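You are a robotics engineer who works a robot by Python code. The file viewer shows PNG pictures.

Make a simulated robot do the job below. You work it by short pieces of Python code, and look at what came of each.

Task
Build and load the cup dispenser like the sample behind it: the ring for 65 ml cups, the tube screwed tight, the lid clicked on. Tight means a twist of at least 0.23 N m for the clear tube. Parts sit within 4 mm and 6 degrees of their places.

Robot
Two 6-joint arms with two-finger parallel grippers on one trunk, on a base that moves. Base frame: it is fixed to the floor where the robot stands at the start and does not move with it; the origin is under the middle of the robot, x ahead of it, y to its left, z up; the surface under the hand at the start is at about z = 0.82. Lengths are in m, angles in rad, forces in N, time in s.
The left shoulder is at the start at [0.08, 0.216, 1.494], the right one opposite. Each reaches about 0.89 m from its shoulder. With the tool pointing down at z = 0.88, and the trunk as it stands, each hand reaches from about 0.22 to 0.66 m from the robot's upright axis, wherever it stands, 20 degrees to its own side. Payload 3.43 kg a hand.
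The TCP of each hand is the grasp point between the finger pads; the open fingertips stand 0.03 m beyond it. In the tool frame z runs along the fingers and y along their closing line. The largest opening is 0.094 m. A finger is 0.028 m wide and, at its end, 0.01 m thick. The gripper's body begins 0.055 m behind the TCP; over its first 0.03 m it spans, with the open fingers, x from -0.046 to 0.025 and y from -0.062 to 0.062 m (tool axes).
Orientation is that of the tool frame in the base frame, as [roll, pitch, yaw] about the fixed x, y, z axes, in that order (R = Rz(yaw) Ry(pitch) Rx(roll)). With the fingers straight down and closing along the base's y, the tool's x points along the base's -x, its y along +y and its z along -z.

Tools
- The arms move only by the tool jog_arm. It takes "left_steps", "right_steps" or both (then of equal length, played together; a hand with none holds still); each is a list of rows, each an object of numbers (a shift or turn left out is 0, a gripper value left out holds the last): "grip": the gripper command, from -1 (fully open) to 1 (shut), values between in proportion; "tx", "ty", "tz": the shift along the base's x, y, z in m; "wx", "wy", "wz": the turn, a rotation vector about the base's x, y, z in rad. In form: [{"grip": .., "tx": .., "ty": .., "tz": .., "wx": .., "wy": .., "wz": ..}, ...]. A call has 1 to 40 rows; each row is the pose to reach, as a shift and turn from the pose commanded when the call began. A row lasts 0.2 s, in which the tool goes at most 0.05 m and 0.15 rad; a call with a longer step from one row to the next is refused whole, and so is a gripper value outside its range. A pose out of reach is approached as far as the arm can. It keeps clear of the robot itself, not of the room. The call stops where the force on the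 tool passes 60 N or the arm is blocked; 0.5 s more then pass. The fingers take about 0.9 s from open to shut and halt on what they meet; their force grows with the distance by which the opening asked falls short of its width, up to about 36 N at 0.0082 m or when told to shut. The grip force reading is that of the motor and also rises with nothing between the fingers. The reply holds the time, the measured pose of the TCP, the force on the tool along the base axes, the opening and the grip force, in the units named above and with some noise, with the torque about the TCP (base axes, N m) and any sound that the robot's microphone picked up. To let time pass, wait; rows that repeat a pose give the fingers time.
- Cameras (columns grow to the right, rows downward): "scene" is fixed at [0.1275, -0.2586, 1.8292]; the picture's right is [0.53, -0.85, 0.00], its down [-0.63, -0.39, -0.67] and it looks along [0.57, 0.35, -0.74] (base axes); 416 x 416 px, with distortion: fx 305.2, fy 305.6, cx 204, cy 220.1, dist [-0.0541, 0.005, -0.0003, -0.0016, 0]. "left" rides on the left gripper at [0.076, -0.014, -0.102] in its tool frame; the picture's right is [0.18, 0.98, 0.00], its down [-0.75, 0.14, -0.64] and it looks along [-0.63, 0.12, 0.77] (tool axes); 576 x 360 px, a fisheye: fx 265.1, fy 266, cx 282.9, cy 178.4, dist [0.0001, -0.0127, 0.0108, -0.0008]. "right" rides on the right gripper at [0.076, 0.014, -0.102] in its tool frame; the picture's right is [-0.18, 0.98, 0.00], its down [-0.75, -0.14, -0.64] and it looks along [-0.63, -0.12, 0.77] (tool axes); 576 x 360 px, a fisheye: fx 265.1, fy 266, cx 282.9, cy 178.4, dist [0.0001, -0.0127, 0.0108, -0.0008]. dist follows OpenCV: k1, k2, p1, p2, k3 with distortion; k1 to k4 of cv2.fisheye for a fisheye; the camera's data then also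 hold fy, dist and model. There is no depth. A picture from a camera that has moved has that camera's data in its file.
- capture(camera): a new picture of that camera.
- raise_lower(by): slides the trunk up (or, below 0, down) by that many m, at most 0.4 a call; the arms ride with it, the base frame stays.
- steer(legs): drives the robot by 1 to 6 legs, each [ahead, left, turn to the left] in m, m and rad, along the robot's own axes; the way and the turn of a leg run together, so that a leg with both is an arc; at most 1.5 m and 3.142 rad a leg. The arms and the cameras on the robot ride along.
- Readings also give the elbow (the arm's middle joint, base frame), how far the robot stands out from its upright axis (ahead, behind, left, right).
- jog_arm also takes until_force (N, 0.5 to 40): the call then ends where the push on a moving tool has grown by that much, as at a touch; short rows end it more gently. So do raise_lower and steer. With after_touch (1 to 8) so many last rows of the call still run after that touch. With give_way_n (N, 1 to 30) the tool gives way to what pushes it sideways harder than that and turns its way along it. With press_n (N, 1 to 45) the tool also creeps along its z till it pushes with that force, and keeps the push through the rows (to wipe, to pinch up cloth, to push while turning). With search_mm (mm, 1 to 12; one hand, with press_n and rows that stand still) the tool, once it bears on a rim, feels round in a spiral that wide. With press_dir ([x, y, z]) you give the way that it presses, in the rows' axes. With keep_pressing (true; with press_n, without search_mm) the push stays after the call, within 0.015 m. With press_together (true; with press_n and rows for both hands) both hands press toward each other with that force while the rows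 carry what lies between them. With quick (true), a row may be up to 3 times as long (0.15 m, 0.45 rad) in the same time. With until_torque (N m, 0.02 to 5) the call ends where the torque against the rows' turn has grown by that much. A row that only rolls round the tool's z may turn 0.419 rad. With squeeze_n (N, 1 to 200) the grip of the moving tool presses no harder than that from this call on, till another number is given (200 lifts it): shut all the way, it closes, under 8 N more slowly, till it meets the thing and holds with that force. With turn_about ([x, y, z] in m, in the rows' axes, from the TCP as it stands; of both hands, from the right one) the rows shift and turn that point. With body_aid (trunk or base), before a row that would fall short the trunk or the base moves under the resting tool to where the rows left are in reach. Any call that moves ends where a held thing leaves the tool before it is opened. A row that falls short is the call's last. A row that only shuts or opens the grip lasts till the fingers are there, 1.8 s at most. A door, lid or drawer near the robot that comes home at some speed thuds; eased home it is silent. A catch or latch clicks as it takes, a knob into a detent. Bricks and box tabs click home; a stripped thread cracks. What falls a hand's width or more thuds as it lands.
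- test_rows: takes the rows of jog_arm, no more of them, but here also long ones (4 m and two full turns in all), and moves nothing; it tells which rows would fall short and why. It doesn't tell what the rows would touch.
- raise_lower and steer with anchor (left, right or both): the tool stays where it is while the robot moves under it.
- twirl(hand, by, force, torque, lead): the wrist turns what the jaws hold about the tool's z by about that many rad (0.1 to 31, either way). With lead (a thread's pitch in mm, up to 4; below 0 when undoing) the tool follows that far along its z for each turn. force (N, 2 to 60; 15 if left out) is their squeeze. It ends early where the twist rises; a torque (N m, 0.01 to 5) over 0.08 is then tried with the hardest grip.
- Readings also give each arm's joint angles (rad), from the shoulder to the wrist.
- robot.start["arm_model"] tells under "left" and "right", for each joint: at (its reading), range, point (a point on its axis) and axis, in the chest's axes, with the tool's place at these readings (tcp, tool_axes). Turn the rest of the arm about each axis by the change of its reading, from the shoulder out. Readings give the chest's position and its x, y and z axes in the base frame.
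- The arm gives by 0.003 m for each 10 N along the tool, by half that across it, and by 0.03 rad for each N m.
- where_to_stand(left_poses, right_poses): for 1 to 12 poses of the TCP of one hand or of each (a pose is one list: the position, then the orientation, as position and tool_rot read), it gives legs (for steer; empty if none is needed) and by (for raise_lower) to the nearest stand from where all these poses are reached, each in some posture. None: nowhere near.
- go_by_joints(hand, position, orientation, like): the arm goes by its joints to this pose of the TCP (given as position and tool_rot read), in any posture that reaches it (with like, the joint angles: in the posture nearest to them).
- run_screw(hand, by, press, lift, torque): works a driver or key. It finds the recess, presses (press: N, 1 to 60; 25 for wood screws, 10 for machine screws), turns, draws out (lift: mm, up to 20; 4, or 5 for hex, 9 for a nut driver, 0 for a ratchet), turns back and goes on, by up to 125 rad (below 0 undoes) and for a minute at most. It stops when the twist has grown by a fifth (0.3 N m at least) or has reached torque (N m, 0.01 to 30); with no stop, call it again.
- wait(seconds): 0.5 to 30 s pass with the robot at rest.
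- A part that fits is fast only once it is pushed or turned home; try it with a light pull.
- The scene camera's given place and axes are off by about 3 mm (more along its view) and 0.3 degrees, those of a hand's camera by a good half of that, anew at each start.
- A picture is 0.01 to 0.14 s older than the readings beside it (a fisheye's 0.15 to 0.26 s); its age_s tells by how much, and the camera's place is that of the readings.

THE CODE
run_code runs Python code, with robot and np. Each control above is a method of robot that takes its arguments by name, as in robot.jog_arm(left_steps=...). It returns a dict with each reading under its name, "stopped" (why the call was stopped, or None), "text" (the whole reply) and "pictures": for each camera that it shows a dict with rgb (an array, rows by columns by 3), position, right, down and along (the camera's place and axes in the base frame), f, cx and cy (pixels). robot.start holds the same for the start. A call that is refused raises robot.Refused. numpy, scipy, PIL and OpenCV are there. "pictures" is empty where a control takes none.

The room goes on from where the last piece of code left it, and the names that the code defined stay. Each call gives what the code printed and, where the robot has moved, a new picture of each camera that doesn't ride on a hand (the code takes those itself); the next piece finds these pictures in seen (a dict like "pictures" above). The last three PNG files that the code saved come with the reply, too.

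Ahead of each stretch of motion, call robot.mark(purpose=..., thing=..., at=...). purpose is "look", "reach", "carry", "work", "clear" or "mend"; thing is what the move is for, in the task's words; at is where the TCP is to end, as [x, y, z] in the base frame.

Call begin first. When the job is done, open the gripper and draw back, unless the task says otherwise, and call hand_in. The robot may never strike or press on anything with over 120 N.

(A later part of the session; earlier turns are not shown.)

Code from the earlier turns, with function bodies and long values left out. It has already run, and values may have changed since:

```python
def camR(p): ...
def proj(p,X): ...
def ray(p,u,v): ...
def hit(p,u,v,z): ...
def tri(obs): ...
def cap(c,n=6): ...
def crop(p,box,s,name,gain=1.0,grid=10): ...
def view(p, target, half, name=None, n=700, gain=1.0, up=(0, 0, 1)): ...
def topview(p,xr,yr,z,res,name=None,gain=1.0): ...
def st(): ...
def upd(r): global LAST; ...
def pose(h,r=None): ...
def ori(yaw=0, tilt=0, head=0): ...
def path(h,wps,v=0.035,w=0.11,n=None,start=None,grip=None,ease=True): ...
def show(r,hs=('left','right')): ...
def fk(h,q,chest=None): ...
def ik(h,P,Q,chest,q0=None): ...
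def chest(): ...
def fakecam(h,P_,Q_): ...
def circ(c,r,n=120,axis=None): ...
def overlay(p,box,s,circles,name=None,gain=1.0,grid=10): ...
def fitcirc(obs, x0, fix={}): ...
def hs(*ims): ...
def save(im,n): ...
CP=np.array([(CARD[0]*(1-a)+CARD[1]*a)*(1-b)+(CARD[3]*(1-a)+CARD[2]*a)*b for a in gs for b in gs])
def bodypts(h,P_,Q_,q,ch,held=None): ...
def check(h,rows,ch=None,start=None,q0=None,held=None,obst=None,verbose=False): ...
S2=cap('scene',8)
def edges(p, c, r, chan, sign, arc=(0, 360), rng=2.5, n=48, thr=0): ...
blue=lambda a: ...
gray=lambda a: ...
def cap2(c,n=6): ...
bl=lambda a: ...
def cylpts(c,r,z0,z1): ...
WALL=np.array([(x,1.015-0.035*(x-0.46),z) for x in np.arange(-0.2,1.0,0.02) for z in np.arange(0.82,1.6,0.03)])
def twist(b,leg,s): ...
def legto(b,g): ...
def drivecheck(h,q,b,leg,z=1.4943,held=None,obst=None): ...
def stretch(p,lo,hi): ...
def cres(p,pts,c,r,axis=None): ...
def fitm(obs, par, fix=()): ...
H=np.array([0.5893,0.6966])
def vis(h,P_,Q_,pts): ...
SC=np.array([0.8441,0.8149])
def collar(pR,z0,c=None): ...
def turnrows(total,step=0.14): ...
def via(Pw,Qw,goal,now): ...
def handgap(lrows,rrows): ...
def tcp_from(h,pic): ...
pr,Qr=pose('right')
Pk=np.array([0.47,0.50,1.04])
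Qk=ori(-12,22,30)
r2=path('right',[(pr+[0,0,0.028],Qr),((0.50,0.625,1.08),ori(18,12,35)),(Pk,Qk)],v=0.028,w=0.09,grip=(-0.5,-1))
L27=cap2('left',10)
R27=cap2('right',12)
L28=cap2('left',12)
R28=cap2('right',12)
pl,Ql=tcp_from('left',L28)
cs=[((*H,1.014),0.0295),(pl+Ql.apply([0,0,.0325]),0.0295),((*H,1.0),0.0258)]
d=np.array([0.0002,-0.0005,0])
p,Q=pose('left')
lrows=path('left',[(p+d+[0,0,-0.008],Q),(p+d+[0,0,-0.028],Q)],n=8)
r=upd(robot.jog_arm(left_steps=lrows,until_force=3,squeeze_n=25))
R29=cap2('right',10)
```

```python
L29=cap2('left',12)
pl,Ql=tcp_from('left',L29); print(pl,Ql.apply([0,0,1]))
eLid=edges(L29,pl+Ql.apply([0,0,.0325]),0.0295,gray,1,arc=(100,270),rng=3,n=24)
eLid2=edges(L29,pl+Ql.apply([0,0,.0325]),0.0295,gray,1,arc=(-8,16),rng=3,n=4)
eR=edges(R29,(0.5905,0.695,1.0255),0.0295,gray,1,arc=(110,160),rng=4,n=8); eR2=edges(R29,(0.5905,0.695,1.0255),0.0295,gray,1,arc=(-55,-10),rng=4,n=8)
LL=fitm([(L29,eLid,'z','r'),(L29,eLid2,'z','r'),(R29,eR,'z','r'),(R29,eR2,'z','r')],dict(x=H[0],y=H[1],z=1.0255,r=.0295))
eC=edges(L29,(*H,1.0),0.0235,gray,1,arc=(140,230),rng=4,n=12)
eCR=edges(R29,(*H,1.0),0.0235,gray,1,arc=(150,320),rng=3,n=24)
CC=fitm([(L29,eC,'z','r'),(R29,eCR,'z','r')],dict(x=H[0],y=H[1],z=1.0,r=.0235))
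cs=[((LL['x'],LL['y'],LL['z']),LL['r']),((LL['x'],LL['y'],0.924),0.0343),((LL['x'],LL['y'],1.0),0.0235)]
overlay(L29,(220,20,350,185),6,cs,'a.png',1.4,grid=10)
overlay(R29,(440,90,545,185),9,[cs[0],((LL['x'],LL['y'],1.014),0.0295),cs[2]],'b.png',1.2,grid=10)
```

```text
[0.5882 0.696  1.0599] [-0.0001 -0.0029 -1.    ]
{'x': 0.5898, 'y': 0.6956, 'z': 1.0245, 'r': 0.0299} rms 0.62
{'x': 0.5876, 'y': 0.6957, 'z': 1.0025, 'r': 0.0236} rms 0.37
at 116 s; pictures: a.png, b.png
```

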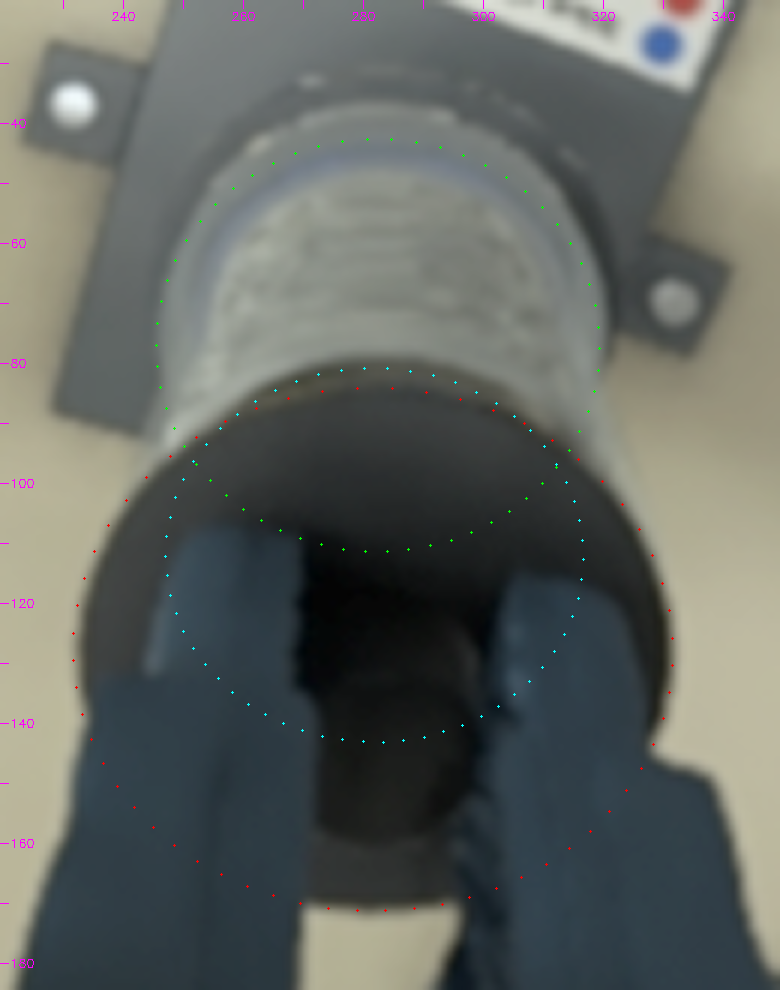

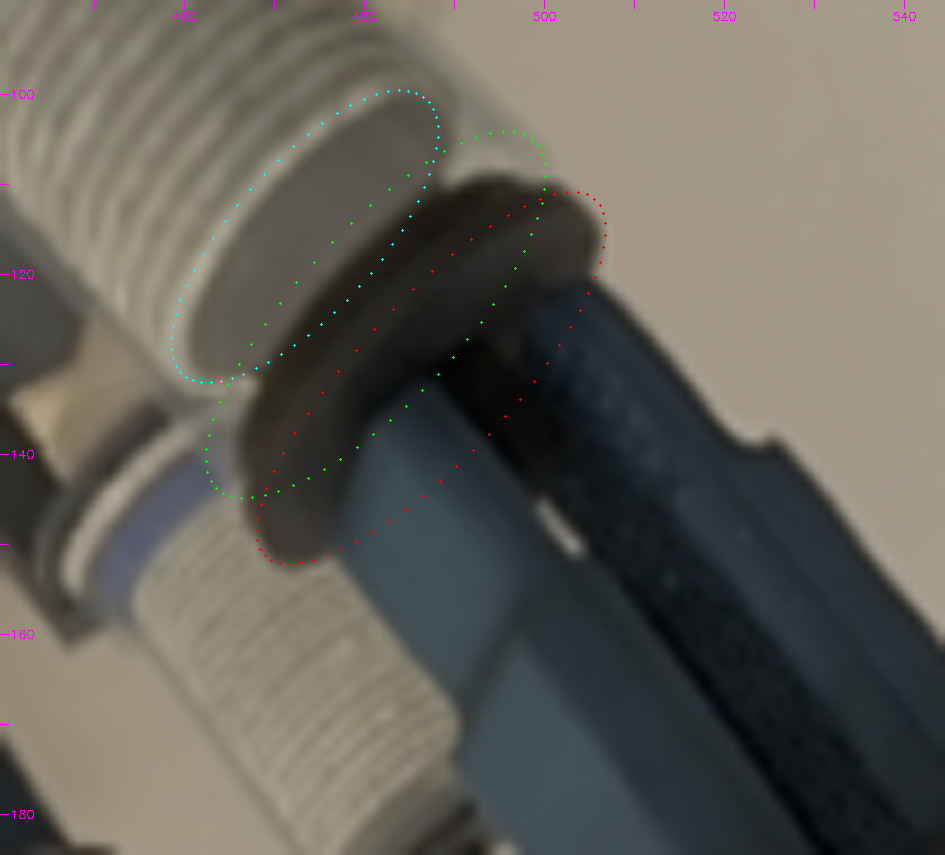

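```python
d=(-0.0014,0.0008)
rows=[dict(tx=d[0],ty=d[1],tz=0.0003)]*2+[dict(tx=d[0],ty=d[1],tz=-0.002*(i+1)) for i in range(7)]
robot.mark(purpose='work',thing='lid',at=[H[0]-0.002,H[1],1.049])
r=upd(robot.jog_arm(left_steps=rows,until_force=6)); show(r,['left'])
R30=cap2('right',10)
view(R30,(*H,1.025),0.05,'b.png',n=900,gain=1.2)
```

```text
t 118.2 stopped: stopped in row 7 (left hand): the force on the tool changed by as much as was asked; the commanded pose now lies on the row's line, as far along as the tool got
left [0.5867, 0.696, 1.0542] [-3.141, 0.001, -3.055] F [0.6, -0.3, 0.8] T [0.02, 0.0, 0.02] open 0.0184 gf 20.5 q [-0.276, 0.604, 0.0, 1.218, 0.002, -1.822, 0.086]
base [0.0168, 0.4675, 0.276] chest [0.0154, 0.4658, 1.4943]
["left joints allow a turn about the tool's z of: [2.967, -2.793]", 'stops so far: 1, the hardest at 62 N', "stopped in row 7 (left hand): the force on the tool changed by as much as was asked; the commanded pose now lies on the row's line, as far along as the tool got"]
at 118 s; pictures: scene, b.png
```

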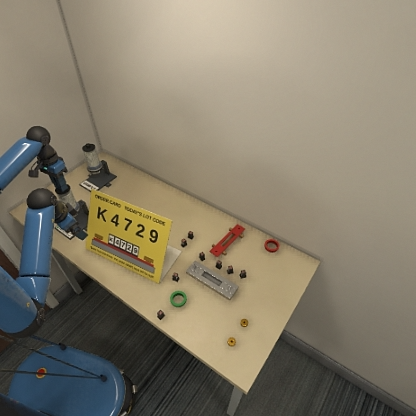

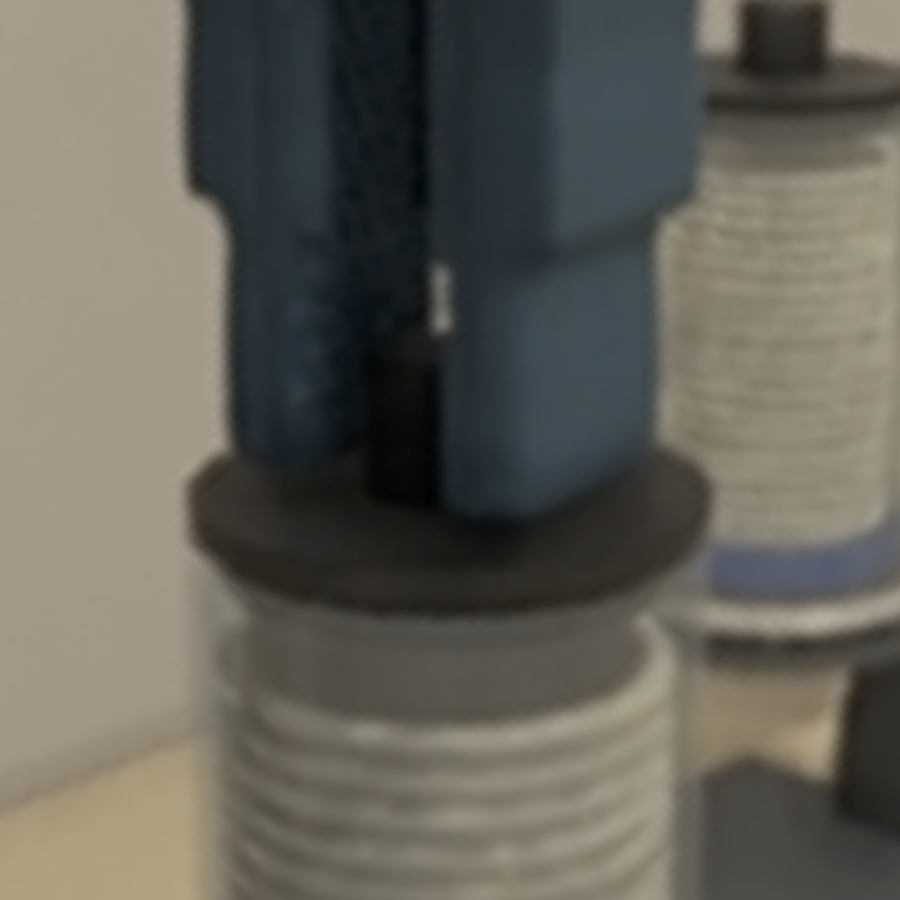

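```python
r=upd(robot.jog_arm(left_steps=[dict(tz=0.0)]*6,press_n=20)); show(r,['left'])
R31=cap2('right',10)
view(R31,(*H,1.025),0.05,'b.png',n=900,gain=1.2)
```

```text
t 119.5 stopped: None
left [0.5862, 0.6965, 1.0536] [-3.139, 0.004, -3.056] F [-4.8, 0.2, 20.0] T [0.02, 0.1, 0.0] open 0.0184 gf 20.3 q [-0.276, 0.607, 0.0, 1.203, 0.002, -1.806, 0.084]
base [0.0167, 0.4675, 0.276] chest [0.0118, 0.4658, 1.4948]
["left joints allow a turn about the tool's z of: [2.967, -2.793]", 'heard: snap', 'stops so far: 1, the hardest at 62 N']
at 120 s; pictures: scene, b.png
```

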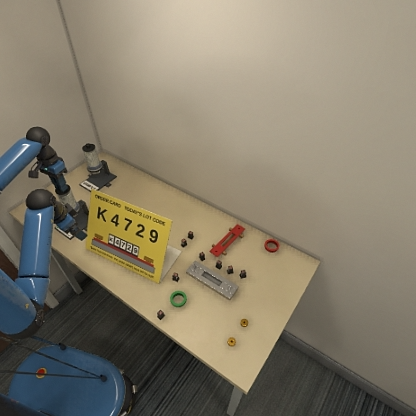

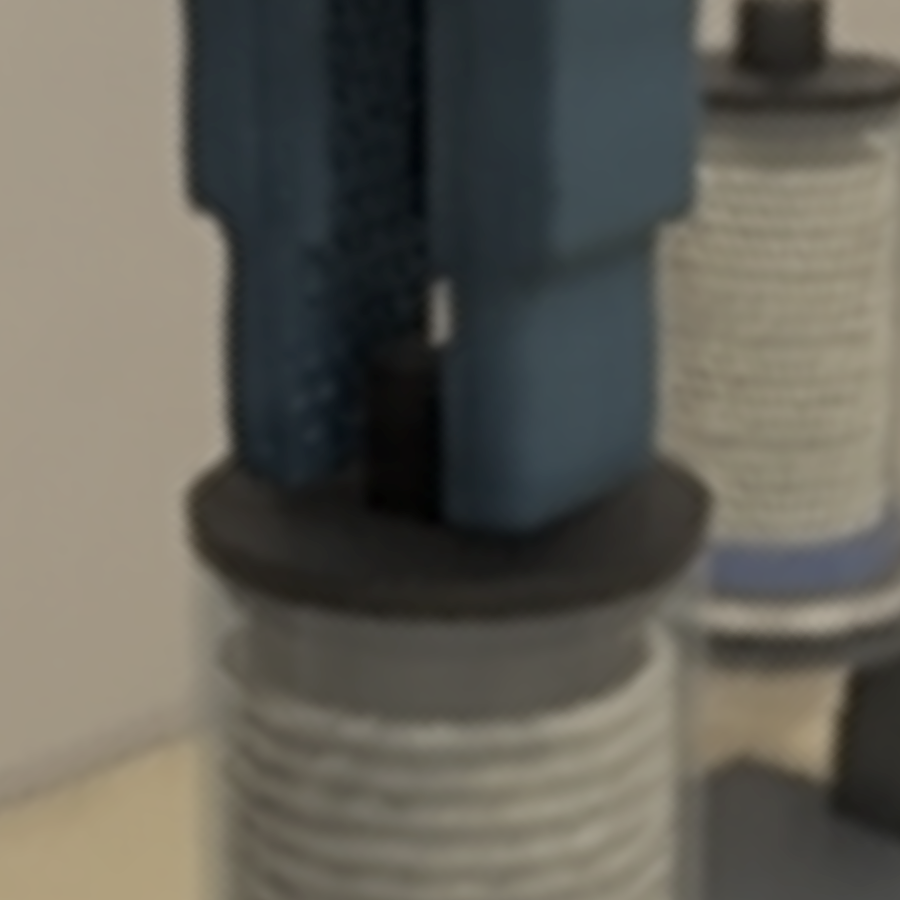

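```python
r=upd(robot.wait(seconds=0.5)); show(r,['left'])
f=r['left_contact_force'][2]
if abs(f)<3:
    r=upd(robot.jog_arm(left_steps=[dict(tz=0.0005),dict(tz=0.001),dict(tz=0.0015),dict(tz=0.0015),dict(tz=0.0015)],until_force=4)); show(r,['left'])
```

```text
t 120.0 stopped: None
left [0.5862, 0.6965, 1.0536] [-3.139, 0.004, -3.056] F [-5.3, 1.3, 19.5] T [0.06, 0.12, -0.04] open 0.0184 gf 19.9 q [-0.276, 0.607, 0.0, 1.203, 0.002, -1.806, 0.084]
base [0.0168, 0.4675, 0.276] chest [0.0119, 0.4658, 1.4947]
['stops so far: 1, the hardest at 62 N']
at 120 s; pictures: scene
```

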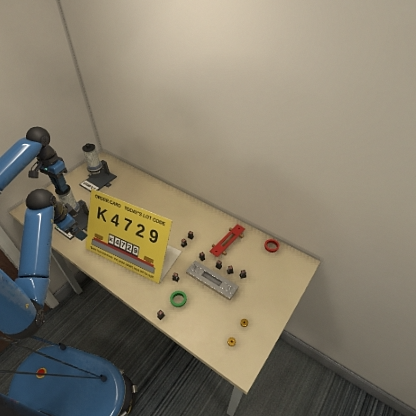

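```python
r=upd(robot.jog_arm(left_steps=[dict(tz=0.002),dict(tz=0.004),dict(tz=0.006),dict(tz=0.006),dict(tz=0.006)])); show(r,['left'])
f=r['left_contact_force'][2]; k=(19.5-f)/0.006; dz=min(0.004,max(0,(f+3)/k)); print(k,dz)
if f>-2:
    r=upd(robot.jog_arm(left_steps=[dict(tz=dz/2),dict(tz=dz),dict(tz=dz),dict(tz=dz)])); show(r,['left'])
R32=cap2('right',10)
view(R32,(*H,1.025),0.05,'b.png',n=900,gain=1.2)
```

```text
t 121.1 stopped: None
left [0.5863, 0.6966, 1.0537] [-3.139, 0.002, -3.055] F [-3.3, -0.6, 8.6] T [0.01, 0.01, -0.01] open 0.0184 gf 20.8 q [-0.276, 0.604, 0.0, 1.211, 0.003, -1.813, 0.084]
base [0.0168, 0.4675, 0.276] chest [0.0158, 0.466, 1.494]
["left joints allow a turn about the tool's z of: [2.967, -2.793]", 'stops so far: 1, the hardest at 62 N']
1816.6666666666667 0.004
t 122.0 stopped: None
left [0.5864, 0.6966, 1.0537] [-3.14, -0.002, -3.056] F [-1.9, -0.3, 0.7] T [-0.01, -0.01, 0.01] open 0.0187 gf 20.7 q [-0.276, 0.604, 0.0, 1.215, 0.003, -1.819, 0.084]
base [0.0168, 0.4675, 0.276] chest [0.0156, 0.4667, 1.4933]
["left joints allow a turn about the tool's z of: [2.967, -2.793]", 'stops so far: 1, the hardest at 62 N']
at 122 s; pictures: scene, b.png
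```

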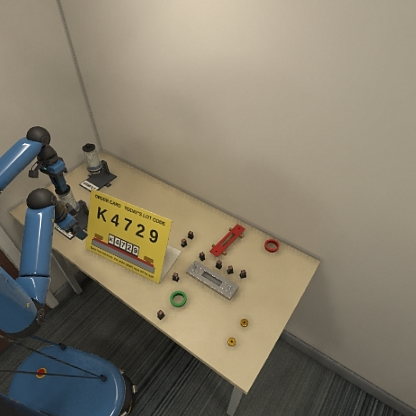

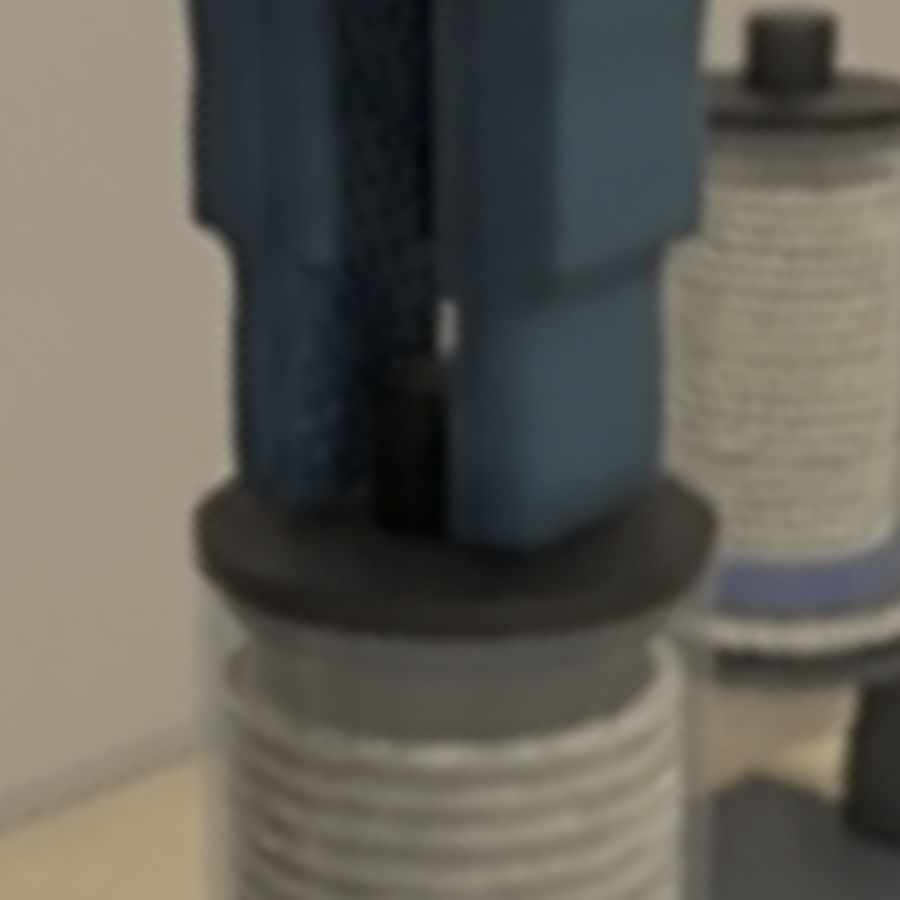

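```python
r=upd(robot.jog_arm(left_steps=[dict(tz=0.0017)]*4)); show(r,['left'])
```

```text
t 122.9 stopped: None
left [0.5865, 0.6967, 1.0537] [-3.14, -0.004, -3.056] F [-0.9, -1.4, -4.5] T [0.01, 0.0, -0.02] open 0.0187 gf 20.2 q [-0.276, 0.604, 0.0, 1.215, 0.003, -1.82, 0.084]
base [0.0168, 0.4675, 0.276] chest [0.0162, 0.4663, 1.4932]
["left joints allow a turn about the tool's z of: [2.967, -2.793]", 'stops so far: 1, the hardest at 62 N']
at 123 s; pictures: scene
```

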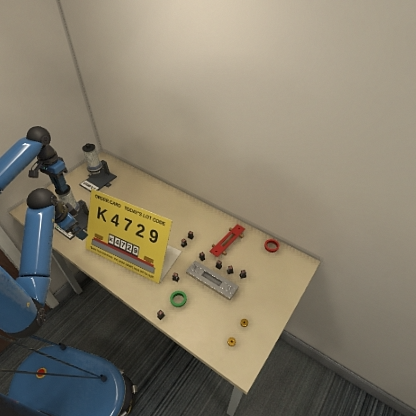

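```python
p,Q=pose('left'); Pk2=np.array([0.47,0.78,1.09])
r2=path('left',[(p+[0,0,0.032],Q),((0.54,0.735,1.10),ori(7,10,10)),(Pk2,ori(10,22,10))],v=0.025,w=0.08,grip=(-0.3,-1))
check('left',r2,obst=np.vstack([CP,WALL]))
robot.mark(purpose='clear',thing='lid',at=list(Pk2))
r=upd(robot.jog_arm(left_steps=[dict(tz=-0.0015,grip=-0.3)]*3+r2,squeeze_n=200)); show(r)
L33=cap2('left',10); R33=cap2('right',14); S33=cap('scene',10)
save(hs(view(R33,(*H,0.955),0.1,n=800,gain=1.2),view(R33,(*SC,0.955),0.1,n=800,gain=1.2)),'a.png')
save(hs(crop(S2,(40,135,300,360),3,None,1.1,grid=0),crop(S33,(40,135,300,360),3,None,1.1,grid=0)),'b.png')
crop(L33,(0,0,576,360),2,'c.png',1.2,grid=0)
```

```text
left rows 10 ik err 0.0 min q6 -1.93 clear (np.float64(0.066), 'finger', 0) end q [-0.0806  0.1216  0.      2.0249  0.008  -1.7627 -0.0177]
t 125.8 stopped: None
left [0.4712, 0.7801, 1.0915] [-3.14, 0.39, -2.965] F [-0.6, 0.6, 0.7] T [-0.03, 0.0, 0.01] open 0.0939 gf 0.1 q [-0.084, 0.122, 0.0, 2.028, 0.009, -1.761, -0.016]
right [0.471, 0.4993, 1.0396] [2.875, 0.283, 2.897] F [0.0, -0.1, 0.3] T [0.0, 0.01, -0.02] open 0.0938 gf 0.0 q [-0.342, -0.087, 0.0, 2.093, -0.035, -1.618, 0.819]
base [0.0168, 0.4675, 0.276] chest [0.0159, 0.4665, 1.4933]
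["left joints allow a turn about the tool's z of: [2.967, -2.967]", 'stops so far: 1, the hardest at 62 N']
at 126 s; pictures: scene, a.png, b.png, c.png
```

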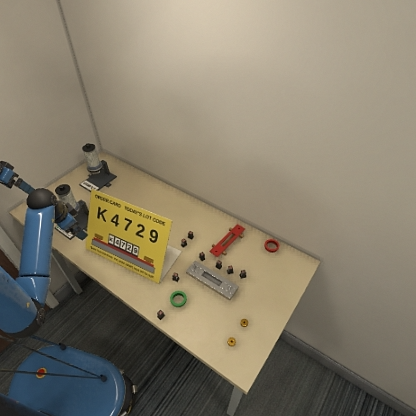

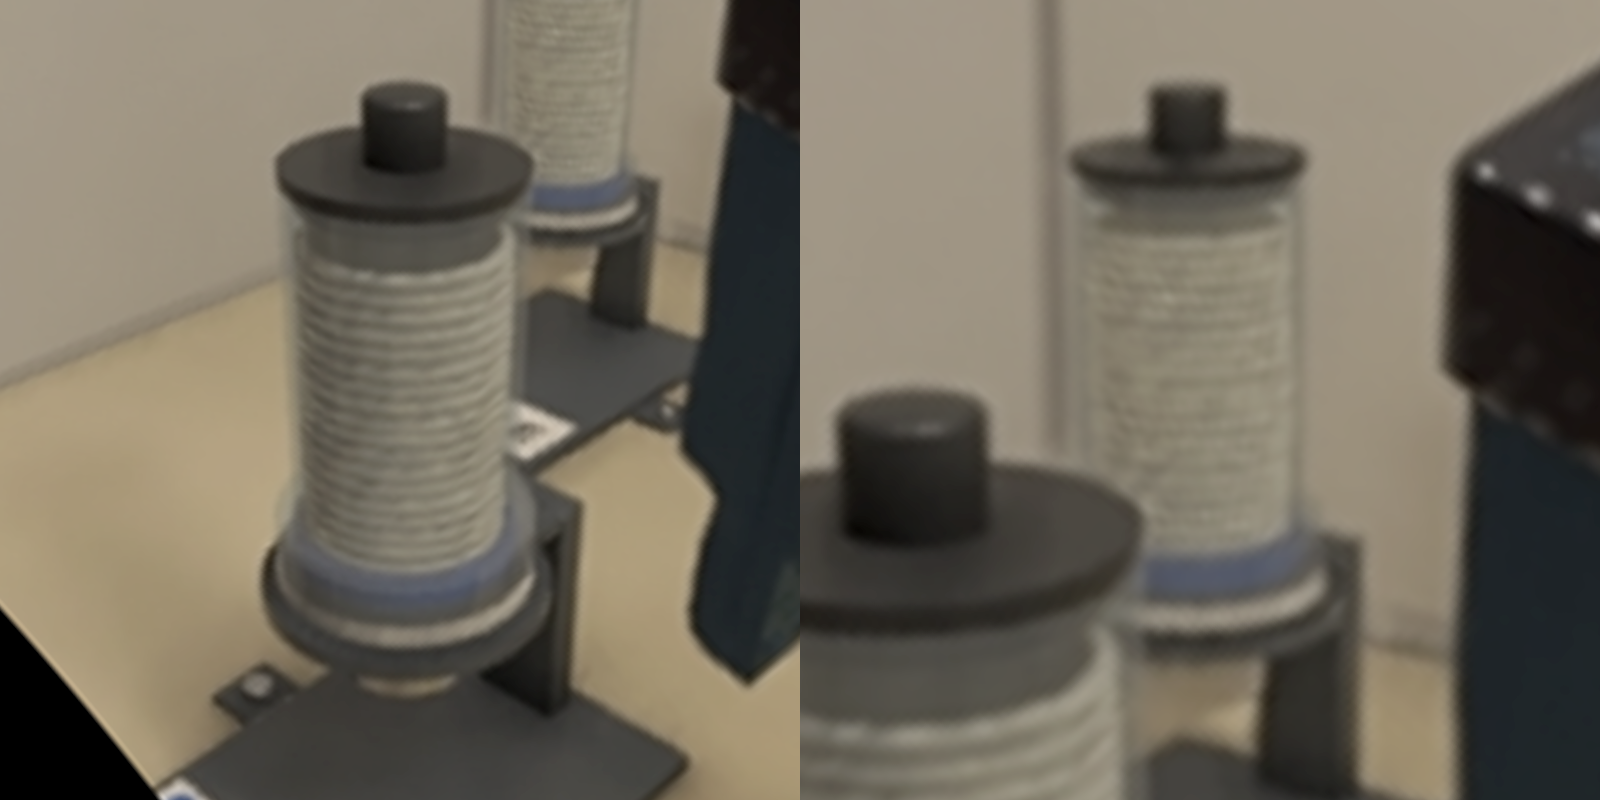

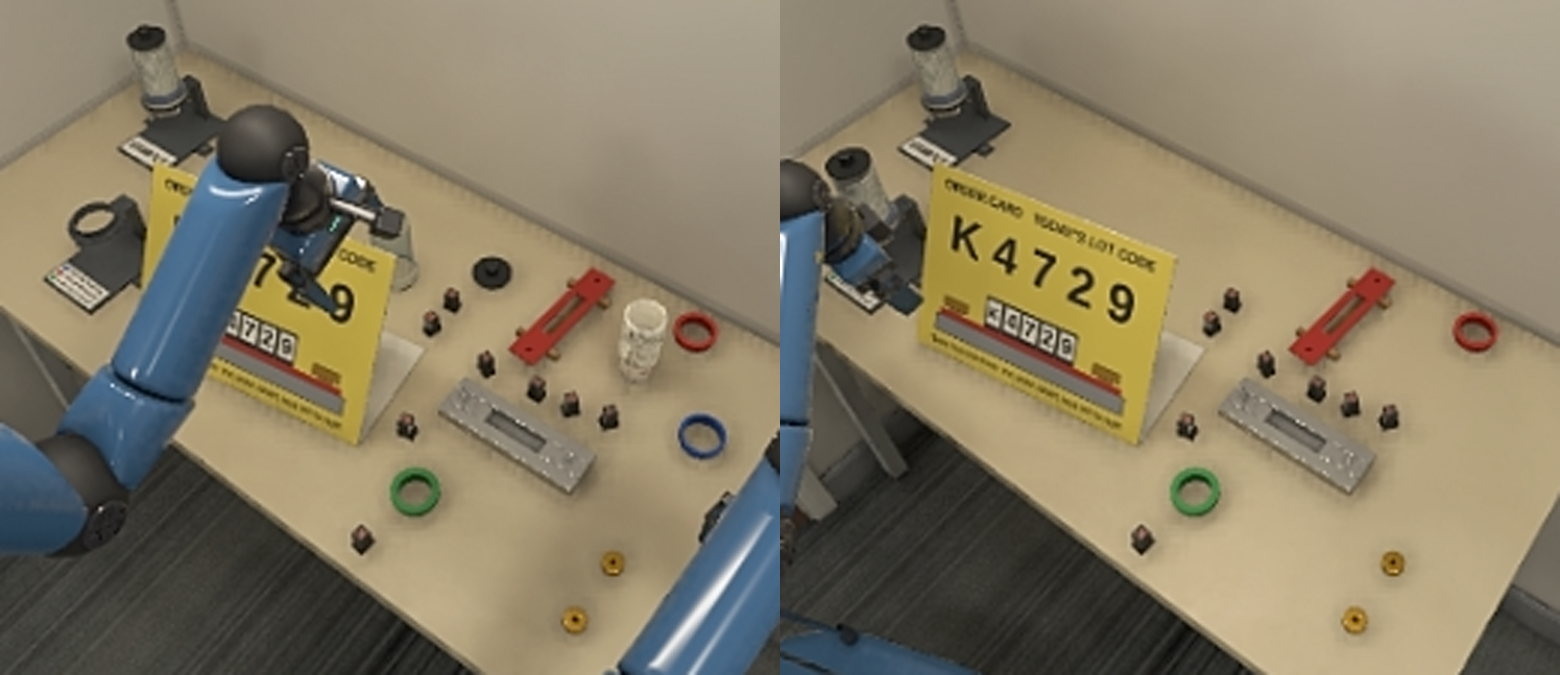

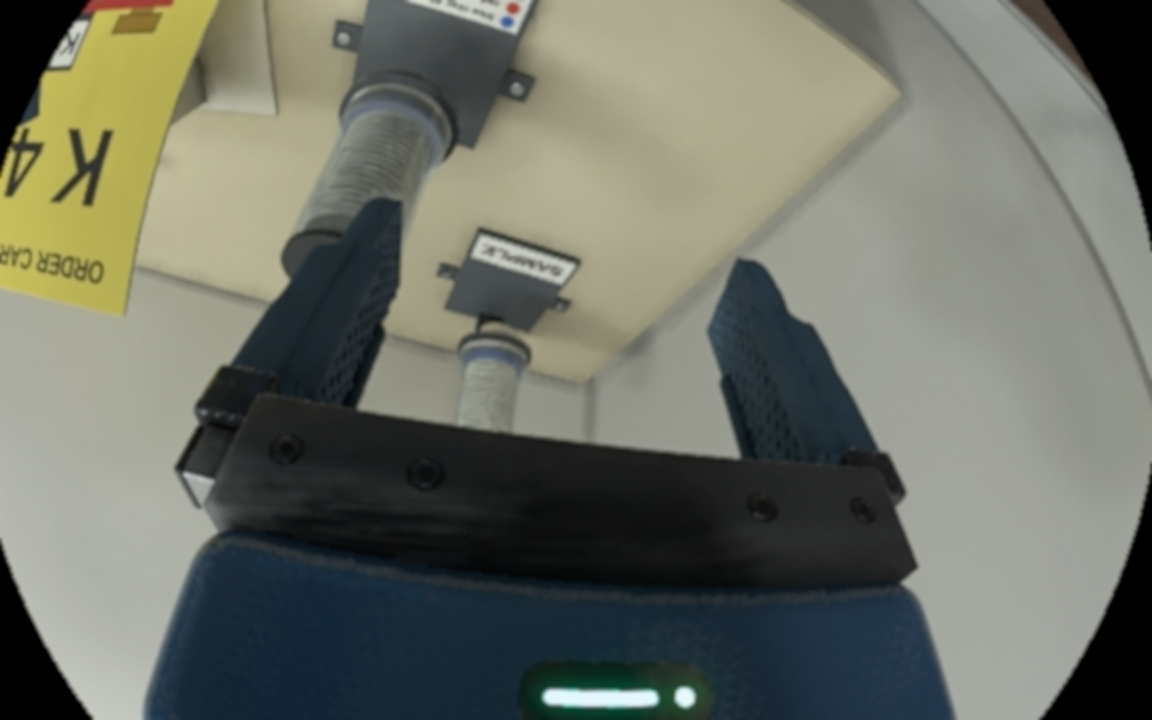

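Request:
hand_in()

```text
Handed in.
```

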